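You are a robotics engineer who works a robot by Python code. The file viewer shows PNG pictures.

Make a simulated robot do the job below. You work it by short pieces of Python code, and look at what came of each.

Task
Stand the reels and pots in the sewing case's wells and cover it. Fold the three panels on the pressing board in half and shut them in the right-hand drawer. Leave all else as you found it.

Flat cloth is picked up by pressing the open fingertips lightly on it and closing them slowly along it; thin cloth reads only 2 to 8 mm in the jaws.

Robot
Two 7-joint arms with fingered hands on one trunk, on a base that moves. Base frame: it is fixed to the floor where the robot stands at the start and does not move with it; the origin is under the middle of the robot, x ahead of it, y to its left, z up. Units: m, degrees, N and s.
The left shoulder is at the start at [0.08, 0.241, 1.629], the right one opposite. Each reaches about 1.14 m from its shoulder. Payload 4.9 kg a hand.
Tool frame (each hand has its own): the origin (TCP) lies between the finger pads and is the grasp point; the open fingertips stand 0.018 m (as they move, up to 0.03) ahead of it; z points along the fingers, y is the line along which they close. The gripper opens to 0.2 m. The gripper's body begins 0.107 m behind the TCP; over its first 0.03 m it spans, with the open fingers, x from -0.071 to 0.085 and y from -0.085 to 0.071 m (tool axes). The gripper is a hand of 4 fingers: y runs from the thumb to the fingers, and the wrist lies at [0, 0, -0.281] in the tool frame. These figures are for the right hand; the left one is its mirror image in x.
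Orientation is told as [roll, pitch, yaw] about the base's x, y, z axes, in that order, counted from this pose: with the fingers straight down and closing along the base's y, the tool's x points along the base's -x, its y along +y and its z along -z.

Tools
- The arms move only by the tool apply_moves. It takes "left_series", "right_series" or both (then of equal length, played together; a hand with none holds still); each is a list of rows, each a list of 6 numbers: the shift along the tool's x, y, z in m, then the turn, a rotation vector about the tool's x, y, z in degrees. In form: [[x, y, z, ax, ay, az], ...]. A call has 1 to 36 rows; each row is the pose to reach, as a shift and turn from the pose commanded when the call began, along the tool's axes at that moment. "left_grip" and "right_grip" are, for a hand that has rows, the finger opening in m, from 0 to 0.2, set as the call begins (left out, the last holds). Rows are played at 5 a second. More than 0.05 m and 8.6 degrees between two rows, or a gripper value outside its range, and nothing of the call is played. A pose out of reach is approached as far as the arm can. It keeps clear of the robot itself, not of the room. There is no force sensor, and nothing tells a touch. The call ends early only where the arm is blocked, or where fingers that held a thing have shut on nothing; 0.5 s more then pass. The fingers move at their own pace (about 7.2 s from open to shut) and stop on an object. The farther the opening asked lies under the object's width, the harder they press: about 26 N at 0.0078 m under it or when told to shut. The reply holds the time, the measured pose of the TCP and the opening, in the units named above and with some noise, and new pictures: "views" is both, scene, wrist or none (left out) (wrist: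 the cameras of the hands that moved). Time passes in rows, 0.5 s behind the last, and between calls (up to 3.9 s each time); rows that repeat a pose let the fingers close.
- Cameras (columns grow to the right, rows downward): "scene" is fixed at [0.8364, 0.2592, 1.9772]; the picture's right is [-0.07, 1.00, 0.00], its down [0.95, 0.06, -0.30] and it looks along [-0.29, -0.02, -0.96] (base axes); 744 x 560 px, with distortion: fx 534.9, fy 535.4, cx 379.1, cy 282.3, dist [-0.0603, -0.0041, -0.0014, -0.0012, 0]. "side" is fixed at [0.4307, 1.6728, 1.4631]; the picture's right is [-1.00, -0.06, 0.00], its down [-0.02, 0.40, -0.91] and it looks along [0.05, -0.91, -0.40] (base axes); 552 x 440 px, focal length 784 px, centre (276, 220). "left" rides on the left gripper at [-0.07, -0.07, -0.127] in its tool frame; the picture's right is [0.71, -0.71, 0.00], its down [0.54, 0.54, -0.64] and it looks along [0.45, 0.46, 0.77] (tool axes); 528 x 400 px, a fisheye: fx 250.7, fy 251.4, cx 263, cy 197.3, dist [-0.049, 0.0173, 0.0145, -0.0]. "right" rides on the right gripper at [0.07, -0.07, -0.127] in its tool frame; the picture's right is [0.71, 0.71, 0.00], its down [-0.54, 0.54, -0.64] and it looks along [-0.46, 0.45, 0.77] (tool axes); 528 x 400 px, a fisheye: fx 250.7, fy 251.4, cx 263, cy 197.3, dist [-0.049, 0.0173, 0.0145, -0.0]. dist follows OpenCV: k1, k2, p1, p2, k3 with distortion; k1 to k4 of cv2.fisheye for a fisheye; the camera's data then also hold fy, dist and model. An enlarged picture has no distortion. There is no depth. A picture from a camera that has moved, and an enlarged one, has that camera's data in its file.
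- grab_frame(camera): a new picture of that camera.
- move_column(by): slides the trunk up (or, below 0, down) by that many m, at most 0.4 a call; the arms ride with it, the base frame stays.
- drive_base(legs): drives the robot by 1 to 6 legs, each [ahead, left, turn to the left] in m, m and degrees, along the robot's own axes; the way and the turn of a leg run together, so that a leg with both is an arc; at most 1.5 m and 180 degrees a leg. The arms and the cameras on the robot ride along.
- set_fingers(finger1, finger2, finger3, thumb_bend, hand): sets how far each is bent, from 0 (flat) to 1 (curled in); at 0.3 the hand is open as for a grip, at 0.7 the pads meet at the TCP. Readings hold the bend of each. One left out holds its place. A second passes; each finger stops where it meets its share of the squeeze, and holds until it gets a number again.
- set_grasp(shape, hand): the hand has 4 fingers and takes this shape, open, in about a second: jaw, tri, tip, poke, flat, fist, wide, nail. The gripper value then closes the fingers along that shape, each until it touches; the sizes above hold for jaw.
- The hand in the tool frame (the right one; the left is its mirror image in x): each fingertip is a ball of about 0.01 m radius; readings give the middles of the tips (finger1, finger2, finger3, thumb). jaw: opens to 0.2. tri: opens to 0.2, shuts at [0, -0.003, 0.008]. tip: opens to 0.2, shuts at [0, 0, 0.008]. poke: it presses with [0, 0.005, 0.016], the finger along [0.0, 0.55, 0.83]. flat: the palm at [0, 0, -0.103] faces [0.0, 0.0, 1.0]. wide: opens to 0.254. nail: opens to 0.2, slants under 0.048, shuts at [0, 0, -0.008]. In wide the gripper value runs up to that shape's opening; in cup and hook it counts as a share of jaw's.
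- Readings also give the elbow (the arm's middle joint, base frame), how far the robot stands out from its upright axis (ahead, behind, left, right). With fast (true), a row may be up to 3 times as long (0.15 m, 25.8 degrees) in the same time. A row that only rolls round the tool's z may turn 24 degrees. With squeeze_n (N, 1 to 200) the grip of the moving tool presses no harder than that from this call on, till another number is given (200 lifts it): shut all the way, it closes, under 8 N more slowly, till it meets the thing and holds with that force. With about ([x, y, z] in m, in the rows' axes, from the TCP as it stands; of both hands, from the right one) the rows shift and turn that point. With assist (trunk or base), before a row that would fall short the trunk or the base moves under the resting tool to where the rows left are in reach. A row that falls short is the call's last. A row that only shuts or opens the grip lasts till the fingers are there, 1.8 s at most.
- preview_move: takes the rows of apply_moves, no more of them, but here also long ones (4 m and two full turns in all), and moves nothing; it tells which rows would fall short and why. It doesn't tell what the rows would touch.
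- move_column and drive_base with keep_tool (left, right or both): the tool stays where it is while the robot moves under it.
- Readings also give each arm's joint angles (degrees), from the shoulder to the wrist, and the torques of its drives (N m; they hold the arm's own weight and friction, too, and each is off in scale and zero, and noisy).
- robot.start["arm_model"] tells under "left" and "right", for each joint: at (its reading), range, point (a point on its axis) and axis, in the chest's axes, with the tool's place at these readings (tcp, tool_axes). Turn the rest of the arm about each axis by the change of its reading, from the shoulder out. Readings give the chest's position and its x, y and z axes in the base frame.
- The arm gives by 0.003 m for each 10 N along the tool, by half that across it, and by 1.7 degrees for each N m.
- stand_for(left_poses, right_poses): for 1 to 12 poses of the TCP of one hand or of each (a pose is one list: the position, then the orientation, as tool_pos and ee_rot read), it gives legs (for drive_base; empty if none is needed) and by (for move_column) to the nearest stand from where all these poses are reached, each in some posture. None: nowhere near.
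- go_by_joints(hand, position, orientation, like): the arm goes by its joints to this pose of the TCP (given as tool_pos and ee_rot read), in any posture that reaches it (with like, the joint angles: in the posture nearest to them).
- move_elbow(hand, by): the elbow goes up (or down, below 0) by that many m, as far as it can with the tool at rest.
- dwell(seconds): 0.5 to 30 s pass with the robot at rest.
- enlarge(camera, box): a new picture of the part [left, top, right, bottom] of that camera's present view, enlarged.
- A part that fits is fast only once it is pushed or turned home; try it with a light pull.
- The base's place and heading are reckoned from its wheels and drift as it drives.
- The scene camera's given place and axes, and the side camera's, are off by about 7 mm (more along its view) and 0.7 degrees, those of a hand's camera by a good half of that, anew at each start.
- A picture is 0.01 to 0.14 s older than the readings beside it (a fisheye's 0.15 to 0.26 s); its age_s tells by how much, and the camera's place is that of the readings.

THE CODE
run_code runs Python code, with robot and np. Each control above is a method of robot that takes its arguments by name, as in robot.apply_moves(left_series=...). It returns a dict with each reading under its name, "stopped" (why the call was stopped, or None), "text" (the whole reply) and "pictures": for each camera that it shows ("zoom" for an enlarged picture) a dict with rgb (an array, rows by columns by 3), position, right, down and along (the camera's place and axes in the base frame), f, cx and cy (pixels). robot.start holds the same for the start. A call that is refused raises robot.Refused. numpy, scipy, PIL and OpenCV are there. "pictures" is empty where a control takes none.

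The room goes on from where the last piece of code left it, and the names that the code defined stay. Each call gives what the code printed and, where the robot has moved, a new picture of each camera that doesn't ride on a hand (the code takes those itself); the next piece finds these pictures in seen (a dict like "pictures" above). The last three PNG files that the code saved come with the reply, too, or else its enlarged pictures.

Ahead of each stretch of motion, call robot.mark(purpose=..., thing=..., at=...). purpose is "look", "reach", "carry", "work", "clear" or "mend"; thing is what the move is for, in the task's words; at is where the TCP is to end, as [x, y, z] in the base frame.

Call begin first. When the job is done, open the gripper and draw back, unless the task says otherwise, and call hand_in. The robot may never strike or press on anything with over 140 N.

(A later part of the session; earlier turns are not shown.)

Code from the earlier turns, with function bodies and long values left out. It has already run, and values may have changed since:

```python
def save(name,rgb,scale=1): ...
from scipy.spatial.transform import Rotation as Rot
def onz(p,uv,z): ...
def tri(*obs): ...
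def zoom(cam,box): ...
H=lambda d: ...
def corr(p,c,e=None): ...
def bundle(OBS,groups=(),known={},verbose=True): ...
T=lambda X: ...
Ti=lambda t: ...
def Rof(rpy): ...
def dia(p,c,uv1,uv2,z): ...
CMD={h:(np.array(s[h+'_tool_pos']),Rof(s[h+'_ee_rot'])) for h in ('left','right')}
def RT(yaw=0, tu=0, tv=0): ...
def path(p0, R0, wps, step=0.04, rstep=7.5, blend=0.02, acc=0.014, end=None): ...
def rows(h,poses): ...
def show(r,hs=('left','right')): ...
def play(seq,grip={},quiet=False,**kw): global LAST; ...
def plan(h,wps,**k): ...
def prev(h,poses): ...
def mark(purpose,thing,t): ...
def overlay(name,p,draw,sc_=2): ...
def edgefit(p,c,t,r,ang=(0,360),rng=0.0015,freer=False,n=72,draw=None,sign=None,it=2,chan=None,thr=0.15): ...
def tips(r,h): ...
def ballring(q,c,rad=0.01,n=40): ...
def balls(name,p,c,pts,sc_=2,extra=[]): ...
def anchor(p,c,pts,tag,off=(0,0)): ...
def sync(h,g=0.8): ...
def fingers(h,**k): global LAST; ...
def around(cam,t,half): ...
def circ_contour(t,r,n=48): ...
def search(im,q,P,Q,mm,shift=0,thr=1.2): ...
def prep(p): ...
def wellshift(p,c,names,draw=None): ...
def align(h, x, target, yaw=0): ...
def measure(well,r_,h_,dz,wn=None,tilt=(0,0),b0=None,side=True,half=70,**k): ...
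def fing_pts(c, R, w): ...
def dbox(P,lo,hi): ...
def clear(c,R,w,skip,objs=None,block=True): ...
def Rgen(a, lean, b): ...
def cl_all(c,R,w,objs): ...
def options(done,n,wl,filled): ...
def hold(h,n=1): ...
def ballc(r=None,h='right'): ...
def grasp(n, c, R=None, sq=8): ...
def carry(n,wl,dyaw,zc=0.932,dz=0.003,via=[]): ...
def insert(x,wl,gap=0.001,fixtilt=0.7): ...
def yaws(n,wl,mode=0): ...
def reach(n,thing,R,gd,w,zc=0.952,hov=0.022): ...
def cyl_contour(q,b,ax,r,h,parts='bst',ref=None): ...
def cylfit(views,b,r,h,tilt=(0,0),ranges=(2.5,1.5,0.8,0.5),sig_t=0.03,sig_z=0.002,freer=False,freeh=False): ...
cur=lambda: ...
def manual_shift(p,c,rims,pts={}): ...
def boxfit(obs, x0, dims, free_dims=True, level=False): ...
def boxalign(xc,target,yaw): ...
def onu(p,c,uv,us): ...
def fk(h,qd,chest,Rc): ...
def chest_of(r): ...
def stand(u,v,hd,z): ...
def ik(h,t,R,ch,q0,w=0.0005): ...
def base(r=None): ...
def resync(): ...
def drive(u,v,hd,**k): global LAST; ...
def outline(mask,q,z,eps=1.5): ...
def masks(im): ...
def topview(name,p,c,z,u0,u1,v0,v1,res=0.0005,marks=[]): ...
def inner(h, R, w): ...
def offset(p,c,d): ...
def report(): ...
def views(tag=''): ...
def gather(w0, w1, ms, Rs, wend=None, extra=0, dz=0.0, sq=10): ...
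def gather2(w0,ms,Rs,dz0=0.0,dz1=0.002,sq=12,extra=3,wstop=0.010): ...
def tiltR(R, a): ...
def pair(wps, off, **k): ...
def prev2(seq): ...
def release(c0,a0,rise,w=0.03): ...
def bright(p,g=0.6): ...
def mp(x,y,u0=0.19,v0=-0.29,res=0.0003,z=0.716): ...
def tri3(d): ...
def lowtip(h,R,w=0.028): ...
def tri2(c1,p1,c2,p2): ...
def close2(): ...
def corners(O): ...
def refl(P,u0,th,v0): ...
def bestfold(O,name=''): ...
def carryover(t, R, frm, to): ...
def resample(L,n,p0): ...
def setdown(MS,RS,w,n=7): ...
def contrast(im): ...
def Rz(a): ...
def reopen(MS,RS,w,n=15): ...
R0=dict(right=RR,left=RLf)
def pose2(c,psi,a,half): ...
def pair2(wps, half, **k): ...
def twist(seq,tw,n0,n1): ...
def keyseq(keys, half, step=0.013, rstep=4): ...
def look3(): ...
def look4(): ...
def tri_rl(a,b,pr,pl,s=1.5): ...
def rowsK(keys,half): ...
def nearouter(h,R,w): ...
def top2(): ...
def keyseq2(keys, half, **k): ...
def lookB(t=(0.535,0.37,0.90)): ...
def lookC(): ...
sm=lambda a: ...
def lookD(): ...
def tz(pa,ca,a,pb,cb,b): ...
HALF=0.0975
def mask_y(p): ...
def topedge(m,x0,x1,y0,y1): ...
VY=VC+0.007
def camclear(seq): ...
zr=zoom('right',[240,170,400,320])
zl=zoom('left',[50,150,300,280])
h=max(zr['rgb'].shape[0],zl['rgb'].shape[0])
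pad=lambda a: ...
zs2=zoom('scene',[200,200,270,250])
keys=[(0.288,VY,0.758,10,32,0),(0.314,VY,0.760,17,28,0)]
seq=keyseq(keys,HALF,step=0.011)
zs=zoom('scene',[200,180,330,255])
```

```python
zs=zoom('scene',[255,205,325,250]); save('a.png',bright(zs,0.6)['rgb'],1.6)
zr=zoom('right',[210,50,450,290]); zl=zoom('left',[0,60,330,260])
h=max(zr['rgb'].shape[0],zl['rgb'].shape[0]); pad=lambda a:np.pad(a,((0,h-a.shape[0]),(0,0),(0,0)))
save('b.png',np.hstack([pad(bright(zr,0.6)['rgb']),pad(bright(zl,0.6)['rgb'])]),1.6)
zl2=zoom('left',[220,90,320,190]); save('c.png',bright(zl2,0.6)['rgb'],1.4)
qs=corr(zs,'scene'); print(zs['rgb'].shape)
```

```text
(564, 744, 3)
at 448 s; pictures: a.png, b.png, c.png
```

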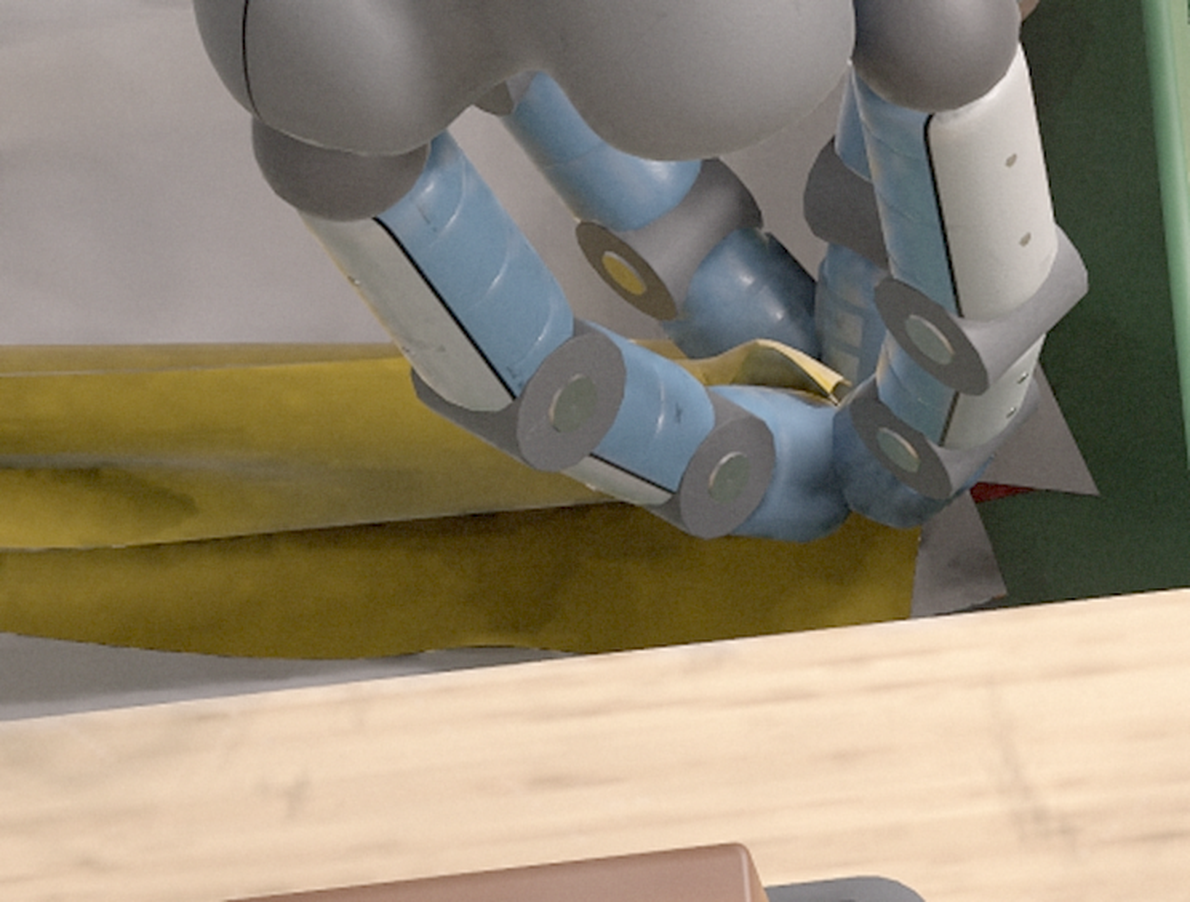

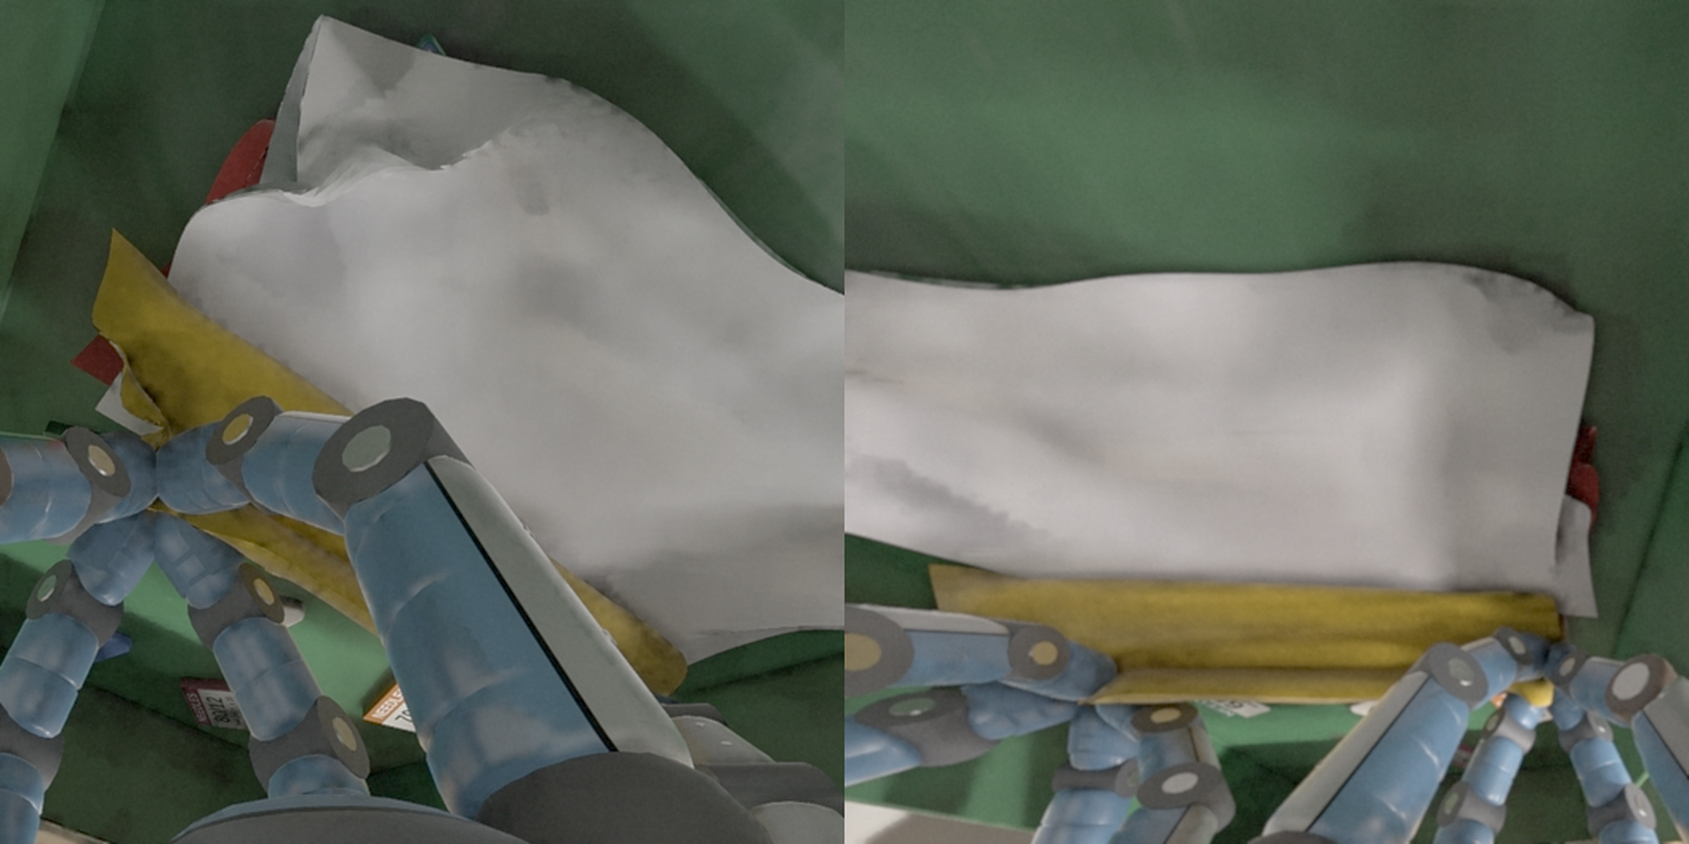

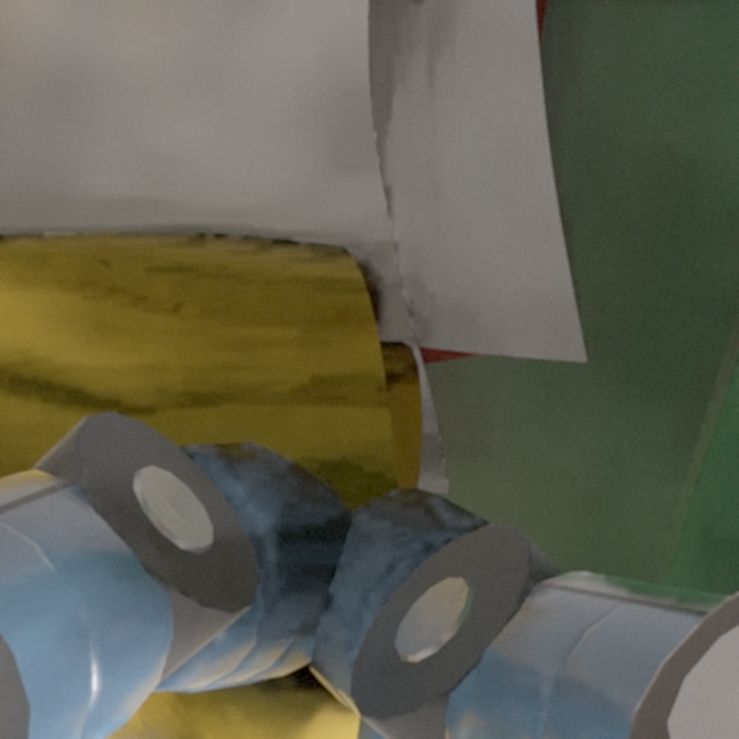

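```python
def hp(h,u,v,z,tilt,tw,yaw=0):
    R=Rz(yaw)@tiltR(R0[h],tilt)@Rot.from_rotvec([0,0,-np.radians(tw)]).as_matrix()
    return (Ti(np.array([u,v,z])),R)
def both(KR,KL,step=0.011):
    s={'right':path(*CMD['right'],[hp('right',*k) for k in KR],step=step,rstep=100,blend=0.008,acc=0.006,end=0.004),
       'left':path(*CMD['left'],[hp('left',*k) for k in KL],step=step,rstep=100,blend=0.008,acc=0.006,end=0.004)}
    n=max(len(v) for v in s.values())
    return {h:(v if len(v)==n else resample(v,n,CMD[h])) for h,v in s.items()}
seq=both([(0.285,-0.209,0.766,13,26),(0.256,-0.209,0.759,8,20)],[(0.298,-0.016,0.760,12,0),(0.283,-0.018,0.752,8,0)])
for a,b in zip(seq['right'],seq['left']): print(T(a[0]).round(3),T(b[0]).round(3),round(np.linalg.norm(a[0]-b[0]),4))
print(camclear(seq)); prev2(seq)
mark('carry','yellow panel',[0.27,-0.113,0.755])
play(seq)
report()
pr,pl,ps,z3=look3()
zs=zoom('scene',[200,180,330,255]); save('a.png',bright(zs,0.7)['rgb'],1.6)
```

```text
[ 0.311 -0.209  0.761] [ 0.312 -0.014  0.76 ] 0.1948
[ 0.303 -0.209  0.762] [ 0.308 -0.015  0.76 ] 0.1943
[ 0.293 -0.209  0.764] [ 0.302 -0.015  0.76 ] 0.1938
[ 0.282 -0.209  0.765] [ 0.295 -0.016  0.758] 0.1932
[ 0.272 -0.209  0.763] [ 0.29  -0.017  0.756] 0.1929
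[ 0.263 -0.209  0.761] [ 0.287 -0.018  0.754] 0.193
[ 0.258 -0.209  0.759] [ 0.284 -0.018  0.753] 0.193
[ 0.256 -0.209  0.759] [ 0.283 -0.018  0.752] 0.193
[('right', np.float64(0.057)), ('left', np.float64(0.046))]
8 every row is in reach
left fingertips at the last pose, as now bent (base frame): [[0.275, 0.027, 0.739], [0.294, 0.03, 0.742], [0.292, 0.043, 0.743], [0.277, 0.04, 0.741]]
right fingertips at the last pose, as now bent (base frame): [[0.276, -0.16, 0.752], [0.293, -0.151, 0.754], [0.3, -0.164, 0.755], [0.285, -0.174, 0.754]]
t 450.4 stopped None
  right T [ 0.2536 -0.2119  0.7586] err mm [-2.4 -2.9 -0.4] deg [ 0.3 -0.1  0.4] grip 0.0172 elbowT [-0.189 -0.166  1.14 ] q [-4.6, -30.0, 6.7, 111.0, -2.3, -72.9, -65.7]
  left T [ 0.2846 -0.0181  0.7511] err mm [ 1.6 -0.1 -0.9] deg [ 0.3 -0.2  0. ] grip 0.0 elbowT [0.133 0.341 1.119] q [21.9, 17.1, -99.2, 85.3, 7.5, -86.9, 32.2]
left [[-0.0115, -0.0027, 0.0096], [0.0019, 0.0105, 0.0102], [0.0107, 0.0022, 0.0104], [0.0003, -0.009, 0.0101]] [[0.2761, -0.0232, 0.7396], [0.2948, -0.023, 0.7417], [0.295, -0.011, 0.7428], [0.2798, -0.0105, 0.741]] dtq [  0.91 -15.73  -8.03   9.09  -0.26  -0.08   0.01]
right [[0.0132, -0.0008, 0.0037], [-0.0017, 0.0121, 0.0038], [-0.0123, 0.0007, 0.0044], [0.0001, -0.0133, 0.0057]] [[0.242, -0.2075, 0.7528], [0.2608, -0.2021, 0.7548], [0.2655, -0.2168, 0.7563], [0.2486, -0.2245, 0.7534]] dtq [ -0.62 -21.92  -2.54   0.69  -0.2    0.22   0.04]
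at 450 s; pictures: scene, side, b.png, c.png, a.png
```

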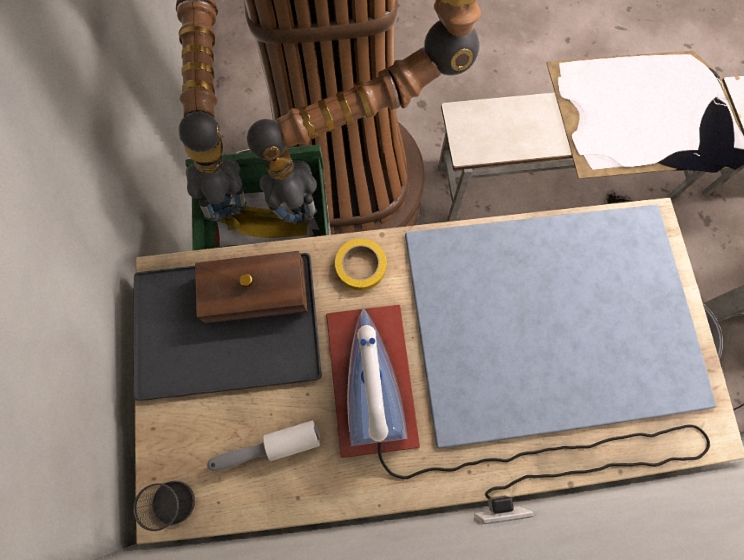

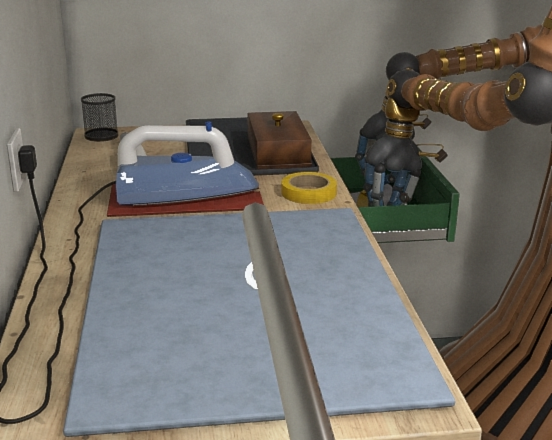

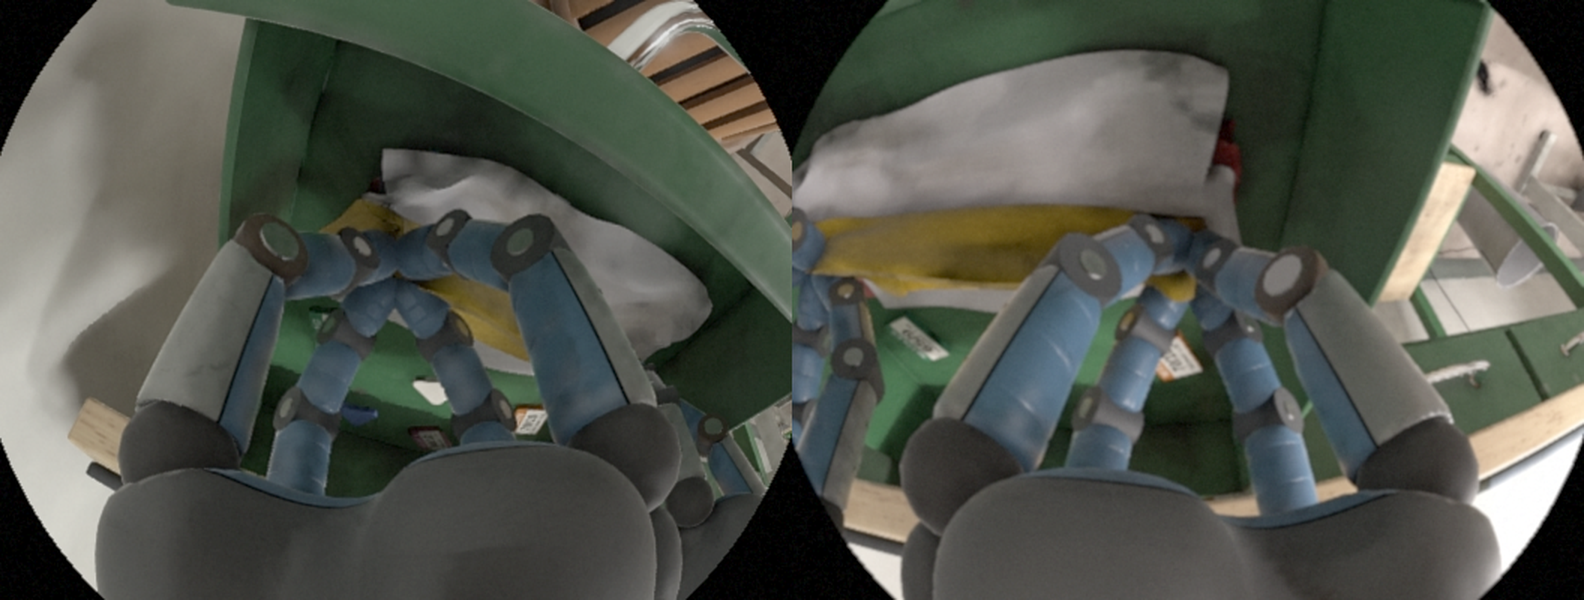

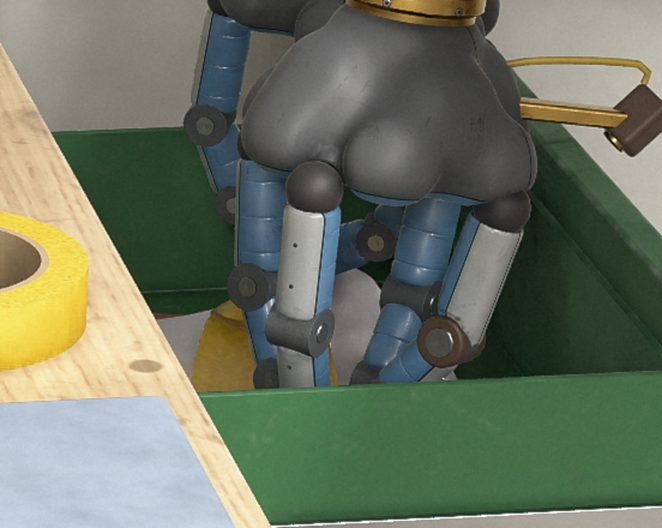

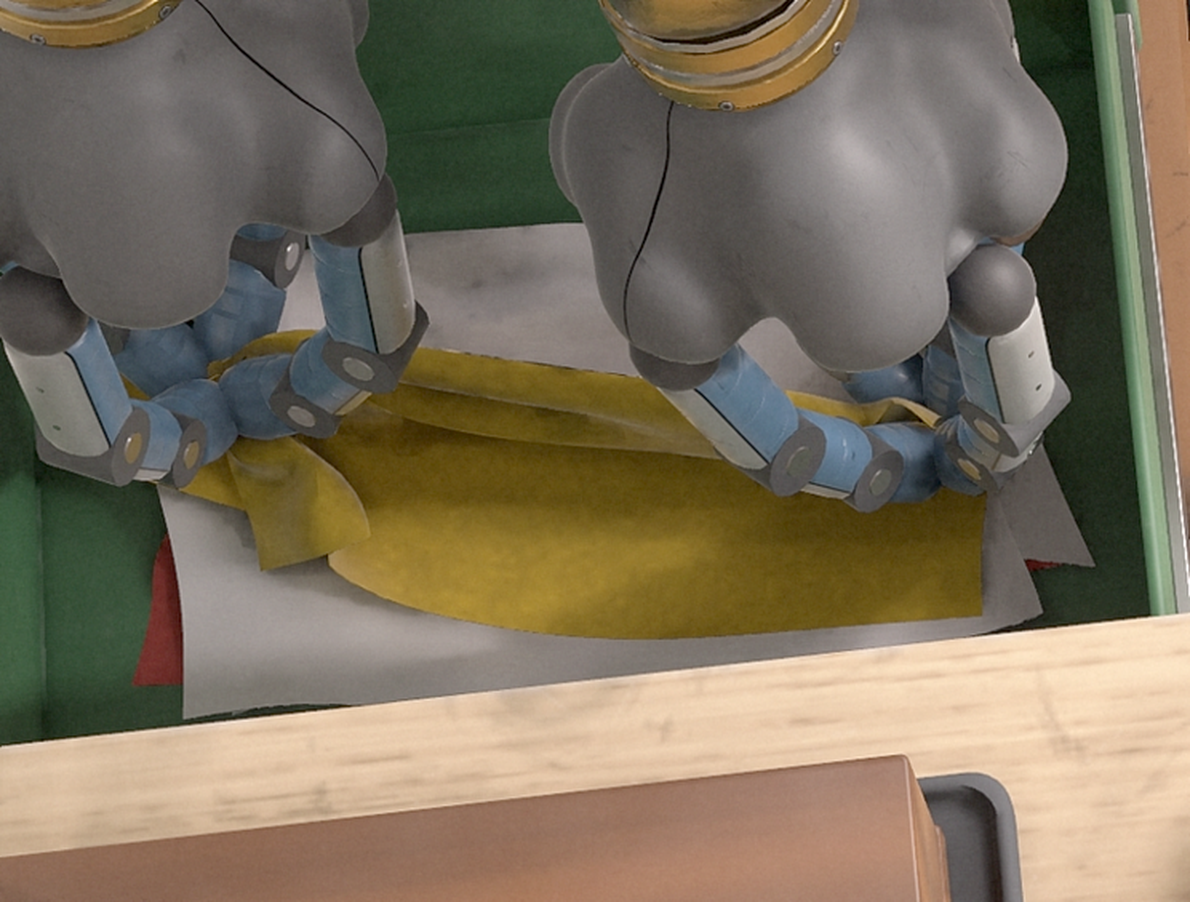

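```python
KR=[(0.255,0.759,8,20),(0.253,0.759,8,19),(0.249,0.760,8,18),(0.244,0.762,8,16),(0.239,0.766,8,14),(0.235,0.773,8,12),(0.234,0.785,8,10),(0.238,0.805,10,8),(0.248,0.835,13,5),(0.26,0.865,16,2),(0.268,0.885,18,0),(0.27,0.89,18,0)]
KL=[(0.281,0.752,8),(0.278,0.752,8),(0.273,0.753,8),(0.267,0.755,8),(0.261,0.760,8),(0.256,0.768,8),(0.253,0.781,8),(0.253,0.802,10),(0.257,0.833,13),(0.264,0.865,16),(0.269,0.885,18),(0.27,0.89,18)]
seq={'right':[hp('right',u,-0.209,z,t,w) for u,z,t,w in KR],'left':[hp('left',u,-0.019,z,t,0) for u,z,t in KL]}
print(camclear(seq)); prev2(seq)
mark('clear','yellow panel',[0.27,-0.114,0.89])
play(seq,{'right':0.034,'left':0.034})
pr,pl,ps,z3=look3()
zs=zoom('scene',[200,170,330,255]); save('a.png',bright(zs,0.7)['rgb'],1.6)
```

```text
[('right', np.float64(0.059)), ('left', np.float64(0.049))]
12 every row is in reach
left fingertips at the last pose, as now bent (base frame): [[0.264, 0.024, 0.876], [0.282, 0.027, 0.882], [0.28, 0.04, 0.883], [0.266, 0.037, 0.878]]
right fingertips at the last pose, as now bent (base frame): [[0.292, -0.153, 0.882], [0.311, -0.151, 0.888], [0.313, -0.166, 0.888], [0.296, -0.17, 0.883]]
t 453.1 stopped None
  right T [ 0.2674 -0.2126  0.8898] err mm [-2.6 -3.6 -0.2] deg [0.1 0.2 0.3] grip 0.0335 elbowT [-0.231 -0.134  1.163] q [3.8, -36.2, 3.2, 130.9, -2.1, -76.3, -50.6]
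  left T [ 0.2719 -0.0192  0.8898] err mm [ 1.9 -0.2 -0.2] deg [ 0.3  0.3 -0.2] grip 0.0354 elbowT [0.144 0.363 1.124] q [27.5, 20.0, -108.8, 107.1, 0.4, -104.4, 37.9]
at 453 s; pictures: scene, side, b.png, c.png, a.png
```

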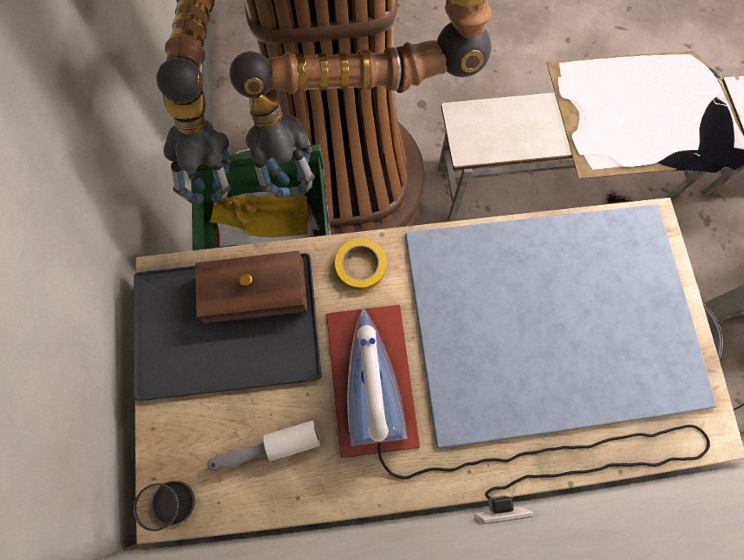

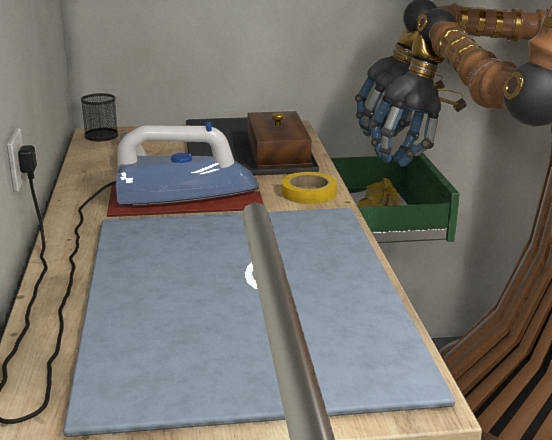

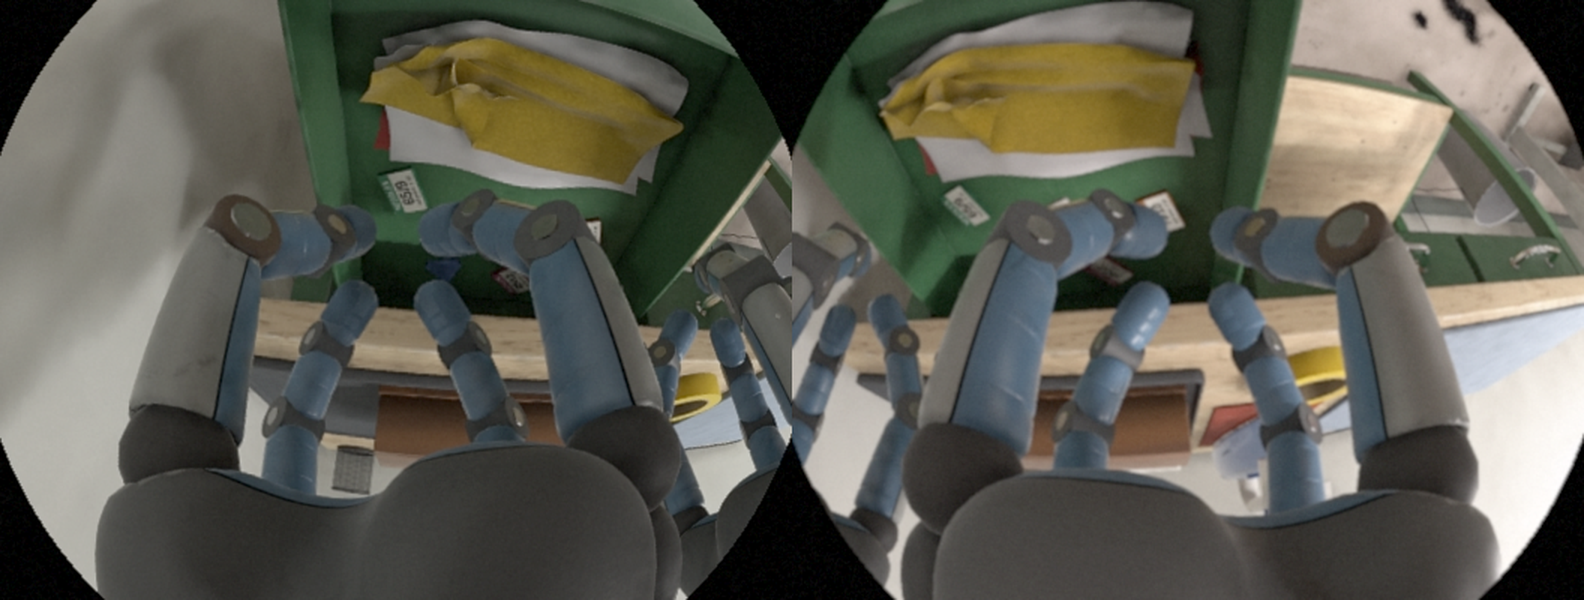

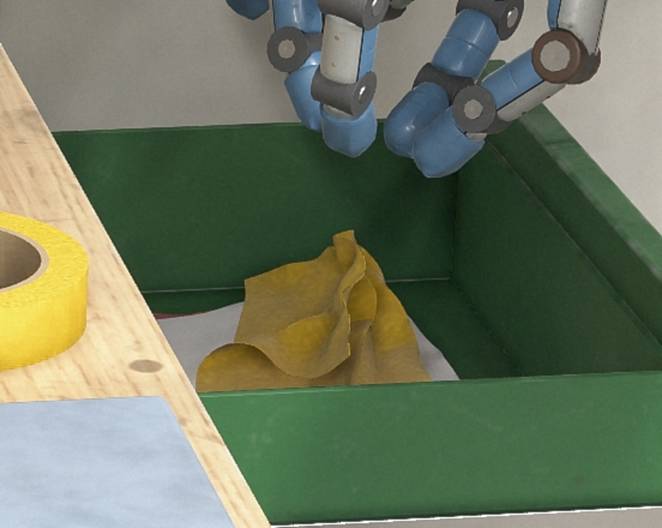

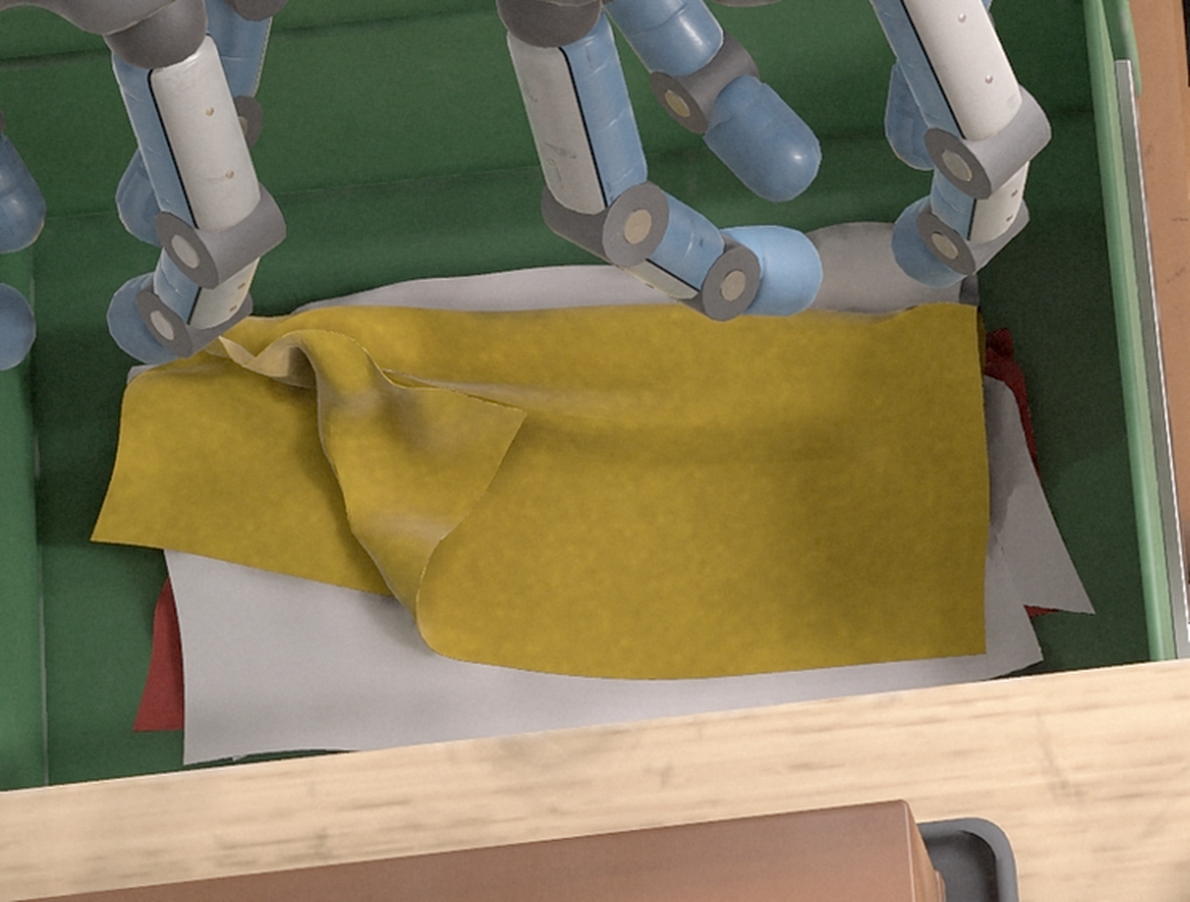

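```python
zr=zoom('right',[225,5,385,125]); zl=zoom('left',[45,15,185,125]); zd=around('side',np.array([0.27,-0.17,0.745]),28); zs=zoom('scene',[205,185,275,242])
h=max(zr['rgb'].shape[0],zl['rgb'].shape[0]); pad=lambda a:np.pad(a,((0,h-a.shape[0]),(0,0),(0,0)))
save('a.png',np.hstack([pad(bright(zr,0.7)['rgb']),pad(bright(zl,0.7)['rgb'])]),1.6)
save('b.png',bright(zs,0.7)['rgb'],1.5); save('c.png',bright(zd,0.7)['rgb'],1.6)
print(zr['rgb'].shape,zl['rgb'].shape,zs['rgb'].shape,zd['rgb'].shape)
```

```text
(528, 528, 3) (528, 528, 3) (564, 744, 3) (440, 552, 3)
at 453 s; pictures: a.png, b.png, c.png
```

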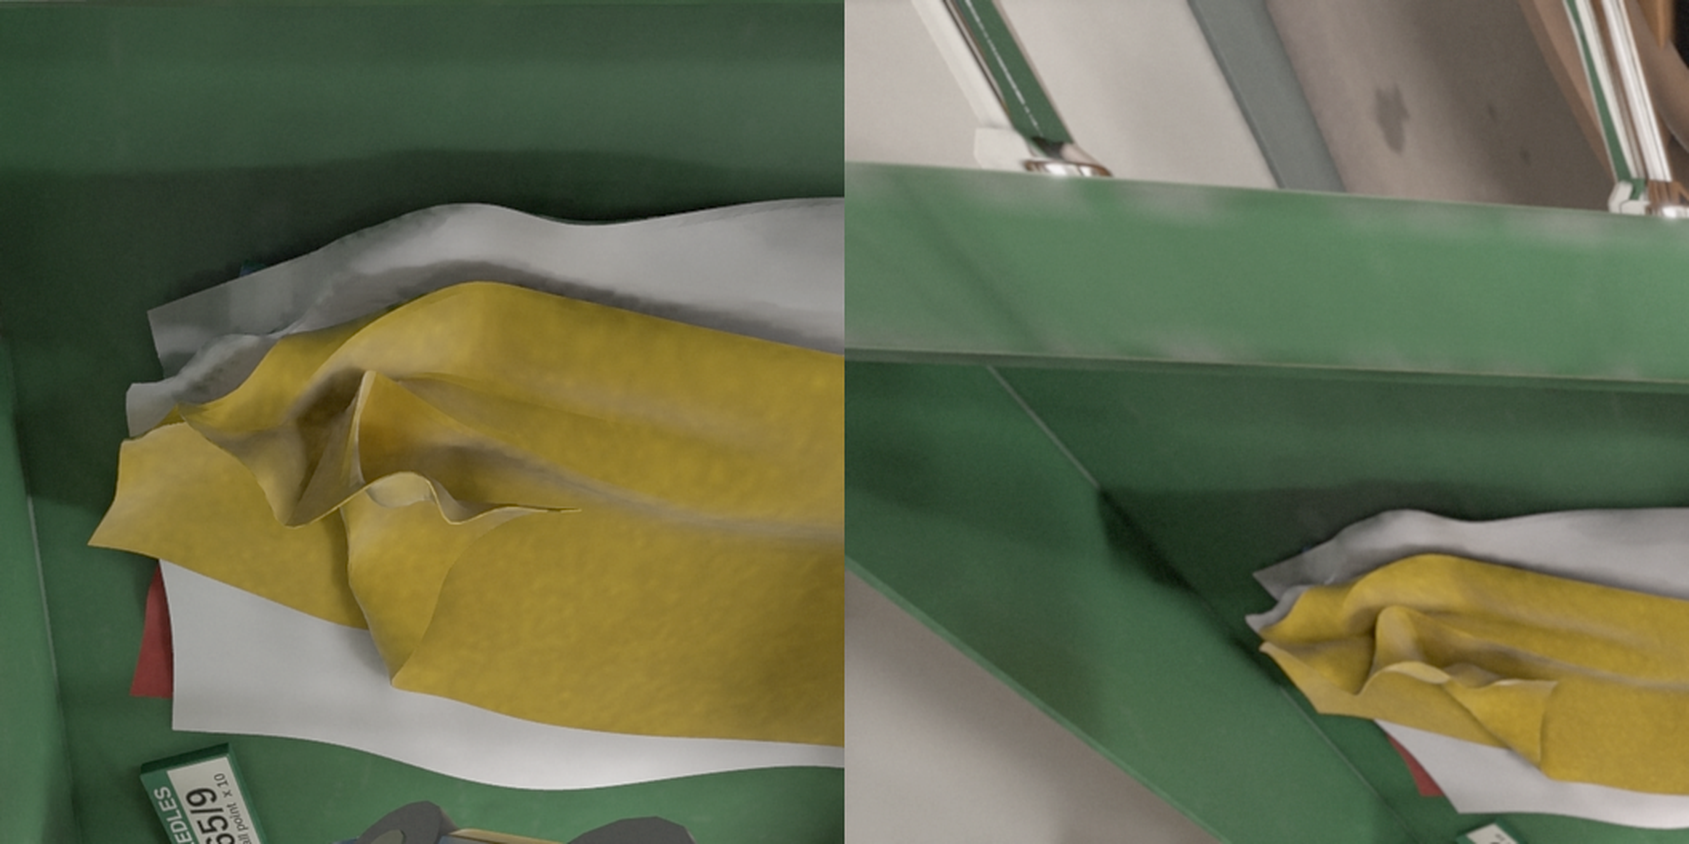

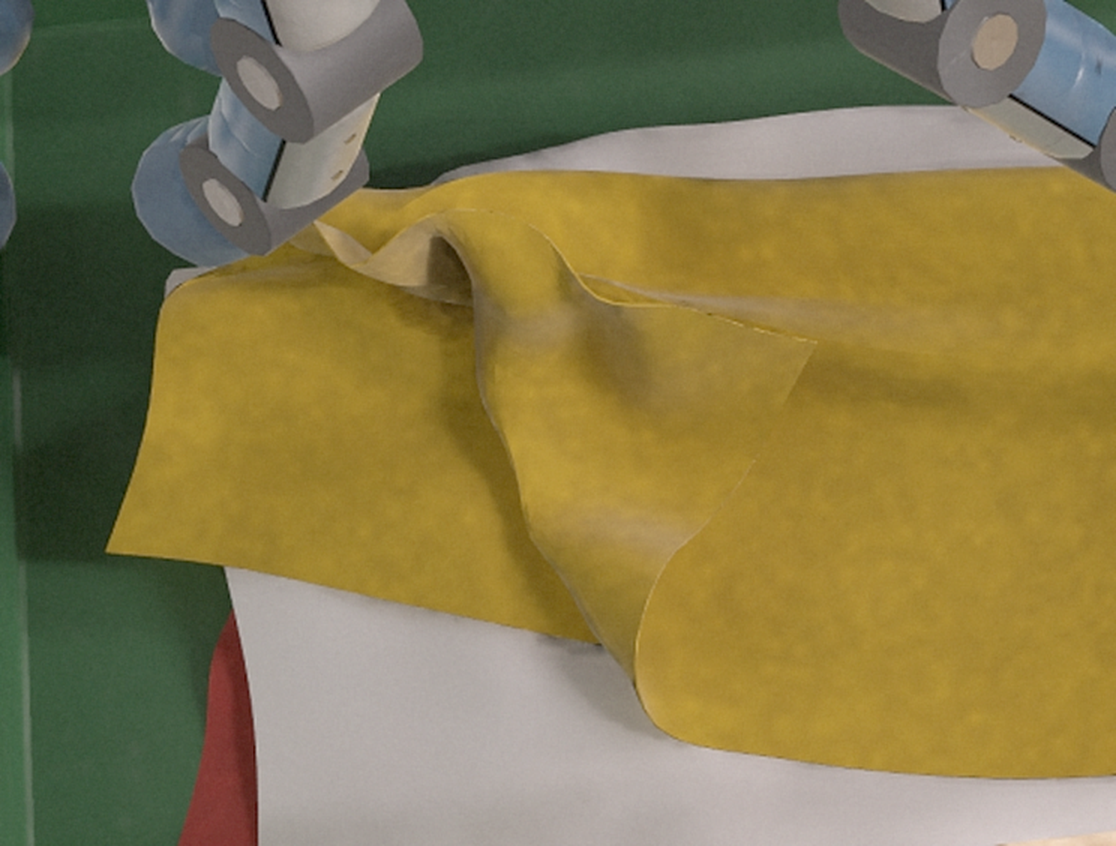

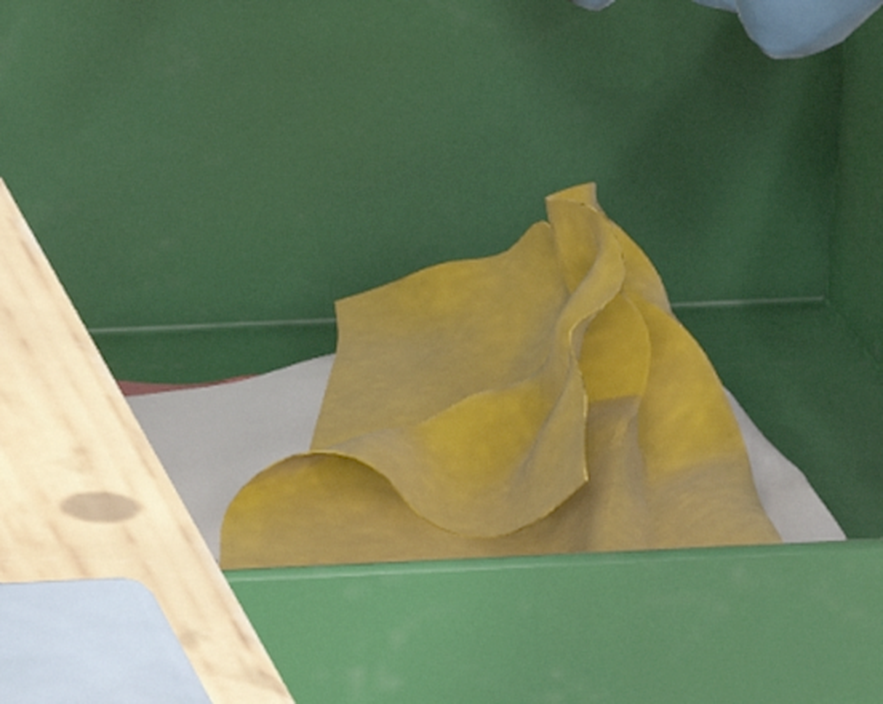

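```python
R_=lambda x,y:(x/1.6,y/1.6); L_=lambda x,y:((x-844.8)/1.6,y/1.6); S_=lambda x,y:(x/1.5,y/1.5); D_=lambda x,y:(x/1.6,y/1.6)
print('FR corner r/l',tz(zr,'right',R_(582,510),zl,'left',L_(1557,680)),'s/d',tz(zs,'scene',S_(817,341),zd,'side',D_(587,482)),'r/s',tz(zr,'right',R_(582,510),zs,'scene',S_(817,341)))
print('edge dip',tz(zr,'right',R_(452,523),zs,'scene',S_(610,303)),tz(zr,'right',R_(452,523),zl,'left',L_(1480,686)))
print('edge hump',tz(zr,'right',R_(408,472),zs,'scene',S_(490,210)))
print('edge dip2',tz(zr,'right',R_(292,526),zs,'scene',S_(375,278)),tz(zr,'right',R_(292,526),zl,'left',L_(1355,695)))
print('far edge hinge',tz(zr,'right',R_(394,684),zs,'scene',S_(637,680)),tz(zr,'right',R_(394,684),zl,'left',L_(1540,765)))
print('far edge mid',tz(zs,'scene',S_(690,540),zd,'side',D_(385,475)),tz(zs,'scene',S_(750,470),zd,'side',D_(470,535)))
print('NR',tz(zr,'right',R_(88,544),zs,'scene',S_(106,552)),tz(zs,'scene',S_(106,552),zd,'side',D_(336,302)))
print('knee',tz(zr,'right',R_(122,440),zs,'scene',S_(165,297)))
print('fold bend',tz(zr,'right',R_(482,282),zl,'left',L_(1432,556)))
print('peak',tz(zr,'right',R_(368,370),zl,'left',L_(1388,606)))
print('tip',tz(zr,'right',R_(178,408),zl,'left',L_(1258,632)))
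pr=robot.grab_frame(camera='right')['pictures']['right']; pl=robot.grab_frame(camera='left')['pictures']['left']
print('FL',tri_rl((627,181),(1174,146),pr,pl),'foldL',tri_rl((682,127),(1194,60),pr,pl))
zl2=zoom('left',[200,10,310,120]); zr2=zoom('right',[370,50,470,150]); 
save('a.png',np.hstack([bright(zr2,0.7)['rgb'],bright(zl2,0.7)['rgb']]),1.5)
topview('b.png',bright(pl,0.7),'left',0.725,0.17,0.37,-0.29,0.05,res=0.0003)
topview('c.png',bright(pr,0.7),'right',0.735,0.17,0.37,-0.29,0.05,res=0.0003)
```

```text
FR corner r/l (array([ 0.2485, -0.1318,  0.7372]), np.float64(1.4)) s/d (array([ 0.2513, -0.131 ,  0.7333]), np.float64(0.3)) r/s (array([ 0.2515, -0.1308,  0.7343]), np.float64(0.0))
edge dip (array([ 0.2478, -0.1632,  0.7494]), np.float64(0.6)) (array([ 0.2486, -0.1629,  0.7435]), np.float64(2.1))
edge hump (array([ 0.2329, -0.1784,  0.7603]), np.float64(1.3))
edge dip2 (array([ 0.244 , -0.2004,  0.7606]), np.float64(0.9)) (array([ 0.2418, -0.2013,  0.7624]), np.float64(1.4))
far edge hinge (array([ 0.3068, -0.1668,  0.725 ]), np.float64(0.1)) (array([ 0.3015, -0.1668,  0.7239]), np.float64(5.1))
far edge mid (array([ 0.2836, -0.1561,  0.7262]), np.float64(1.1)) (array([ 0.268, -0.147,  0.717]), np.float64(1.7))
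NR (array([ 0.2702, -0.2575,  0.7213]), np.float64(0.1)) (array([ 0.2703, -0.2574,  0.7213]), np.float64(0.1))
knee (array([ 0.2344, -0.2409,  0.7436]), np.float64(1.3))
fold bend (array([ 0.2096, -0.1642,  0.7234]), np.float64(1.1))
peak (array([ 0.223 , -0.1868,  0.7317]), np.float64(1.3))
tip (array([ 0.2251, -0.2283,  0.7485]), np.float64(0.9))
FL [ 0.3233 -0.0117  0.7155] foldL [ 0.2367 -0.0021  0.7395]
at 453 s; pictures: a.png, b.png, c.png
```

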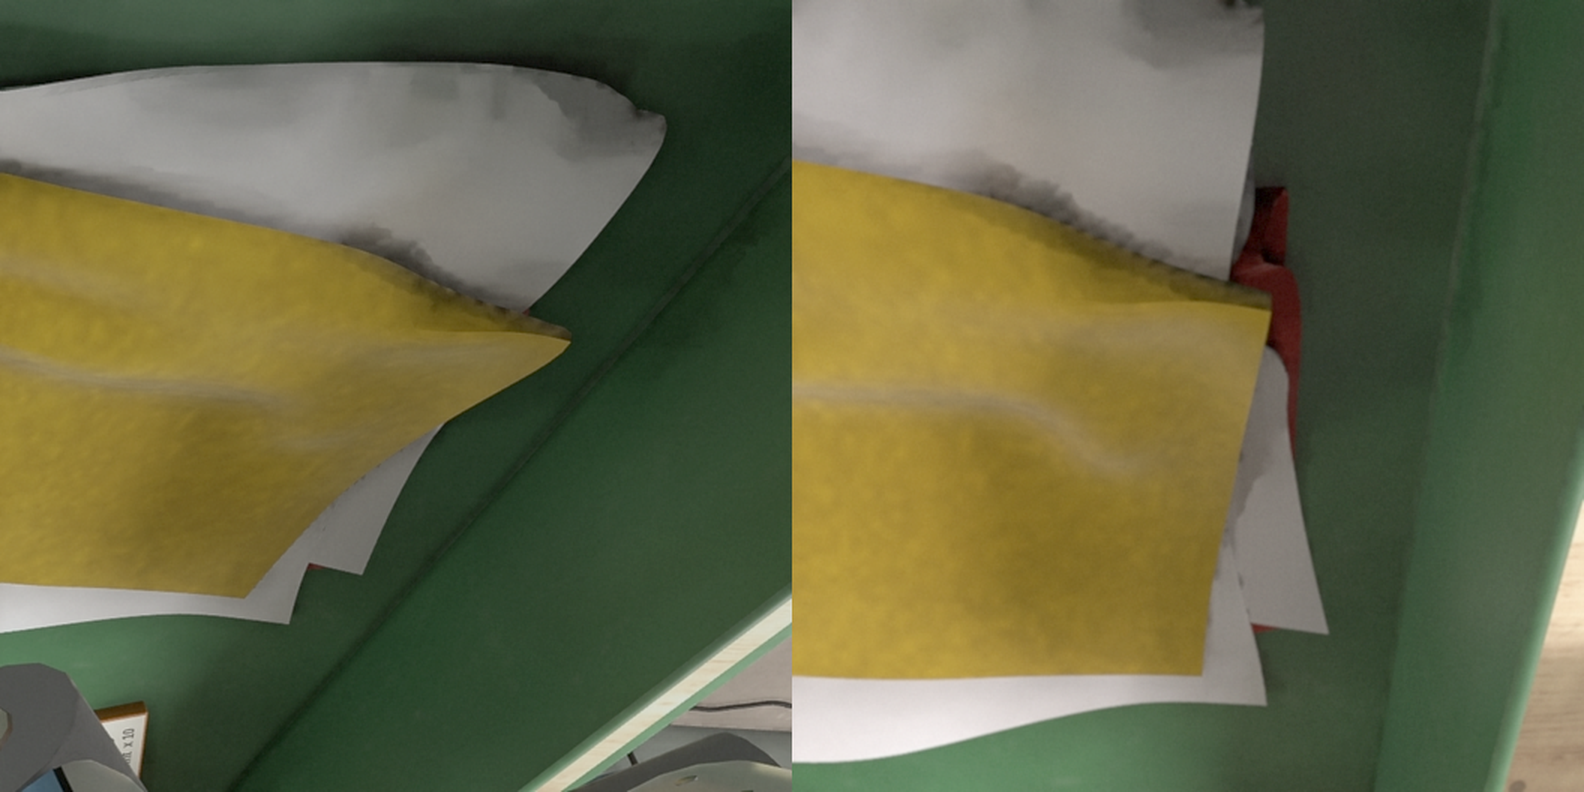

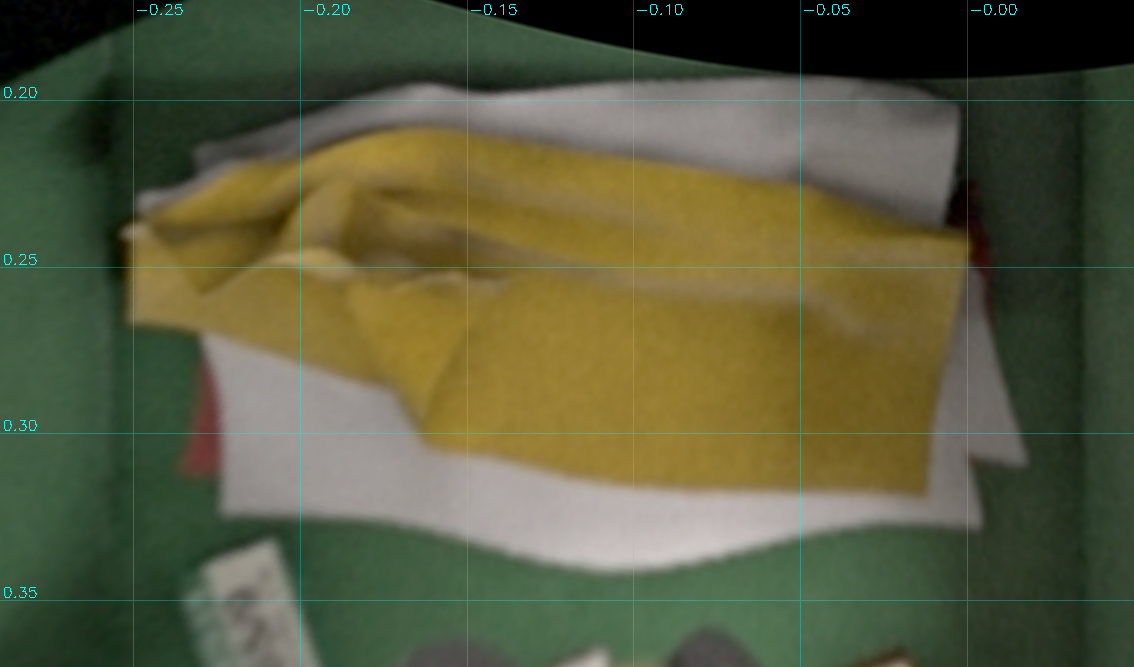

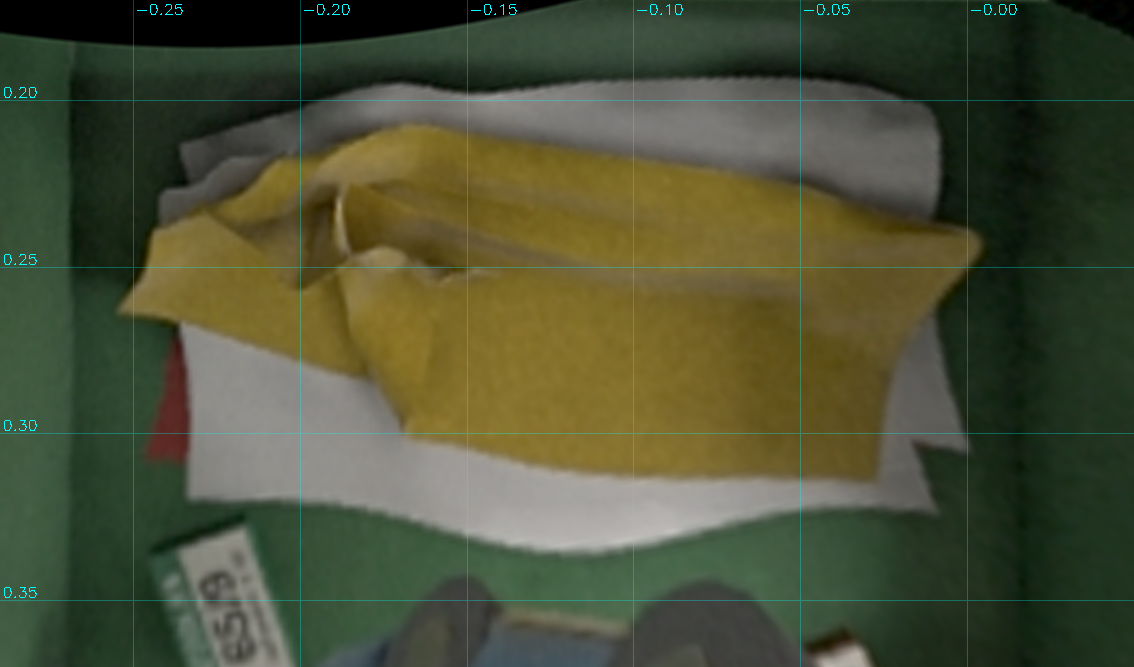

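```python
mark('mend','yellow panel',[0.24,-0.14,0.75])
LAST=robot.set_grasp(shape='poke',hand='left')
print(LAST['left_bend'],LAST['left_fingertips']); print([T(a).round(4).tolist() for a in tips(LAST,'left')],T(LAST['left_tool_pos']))
zd=around('side',np.array([0.25,-0.02,0.93]),70); zs=around('scene',np.array([0.25,-0.05,0.9]),65); pl=robot.grab_frame(camera='left')['pictures']['left']; pr=robot.grab_frame(camera='right')['pictures']['right']
save('a.png',zd['rgb'],1.5); save('b.png',zs['rgb'],1.2); save('c.png',np.hstack([bright(pr,0.7)['rgb'],bright(pl,0.7)['rgb']]),1.5)
```

```text
[0.76, 0.75, 0.75, 0.86] [[-0.0333, 0.0002, -0.0364], [-0.0002, 0.0318, -0.0365], [0.0322, -0.0003, -0.0351], [0.0007, 0.0048, 0.0063]]
[[0.2387, -0.0466, 0.9144], [0.2822, -0.0458, 0.9286], [0.2816, -0.0003, 0.9321], [0.2772, -0.0215, 0.8845]] [ 0.2715 -0.0192  0.8896]
at 455 s; pictures: scene, side, a.png, b.png, c.png
```

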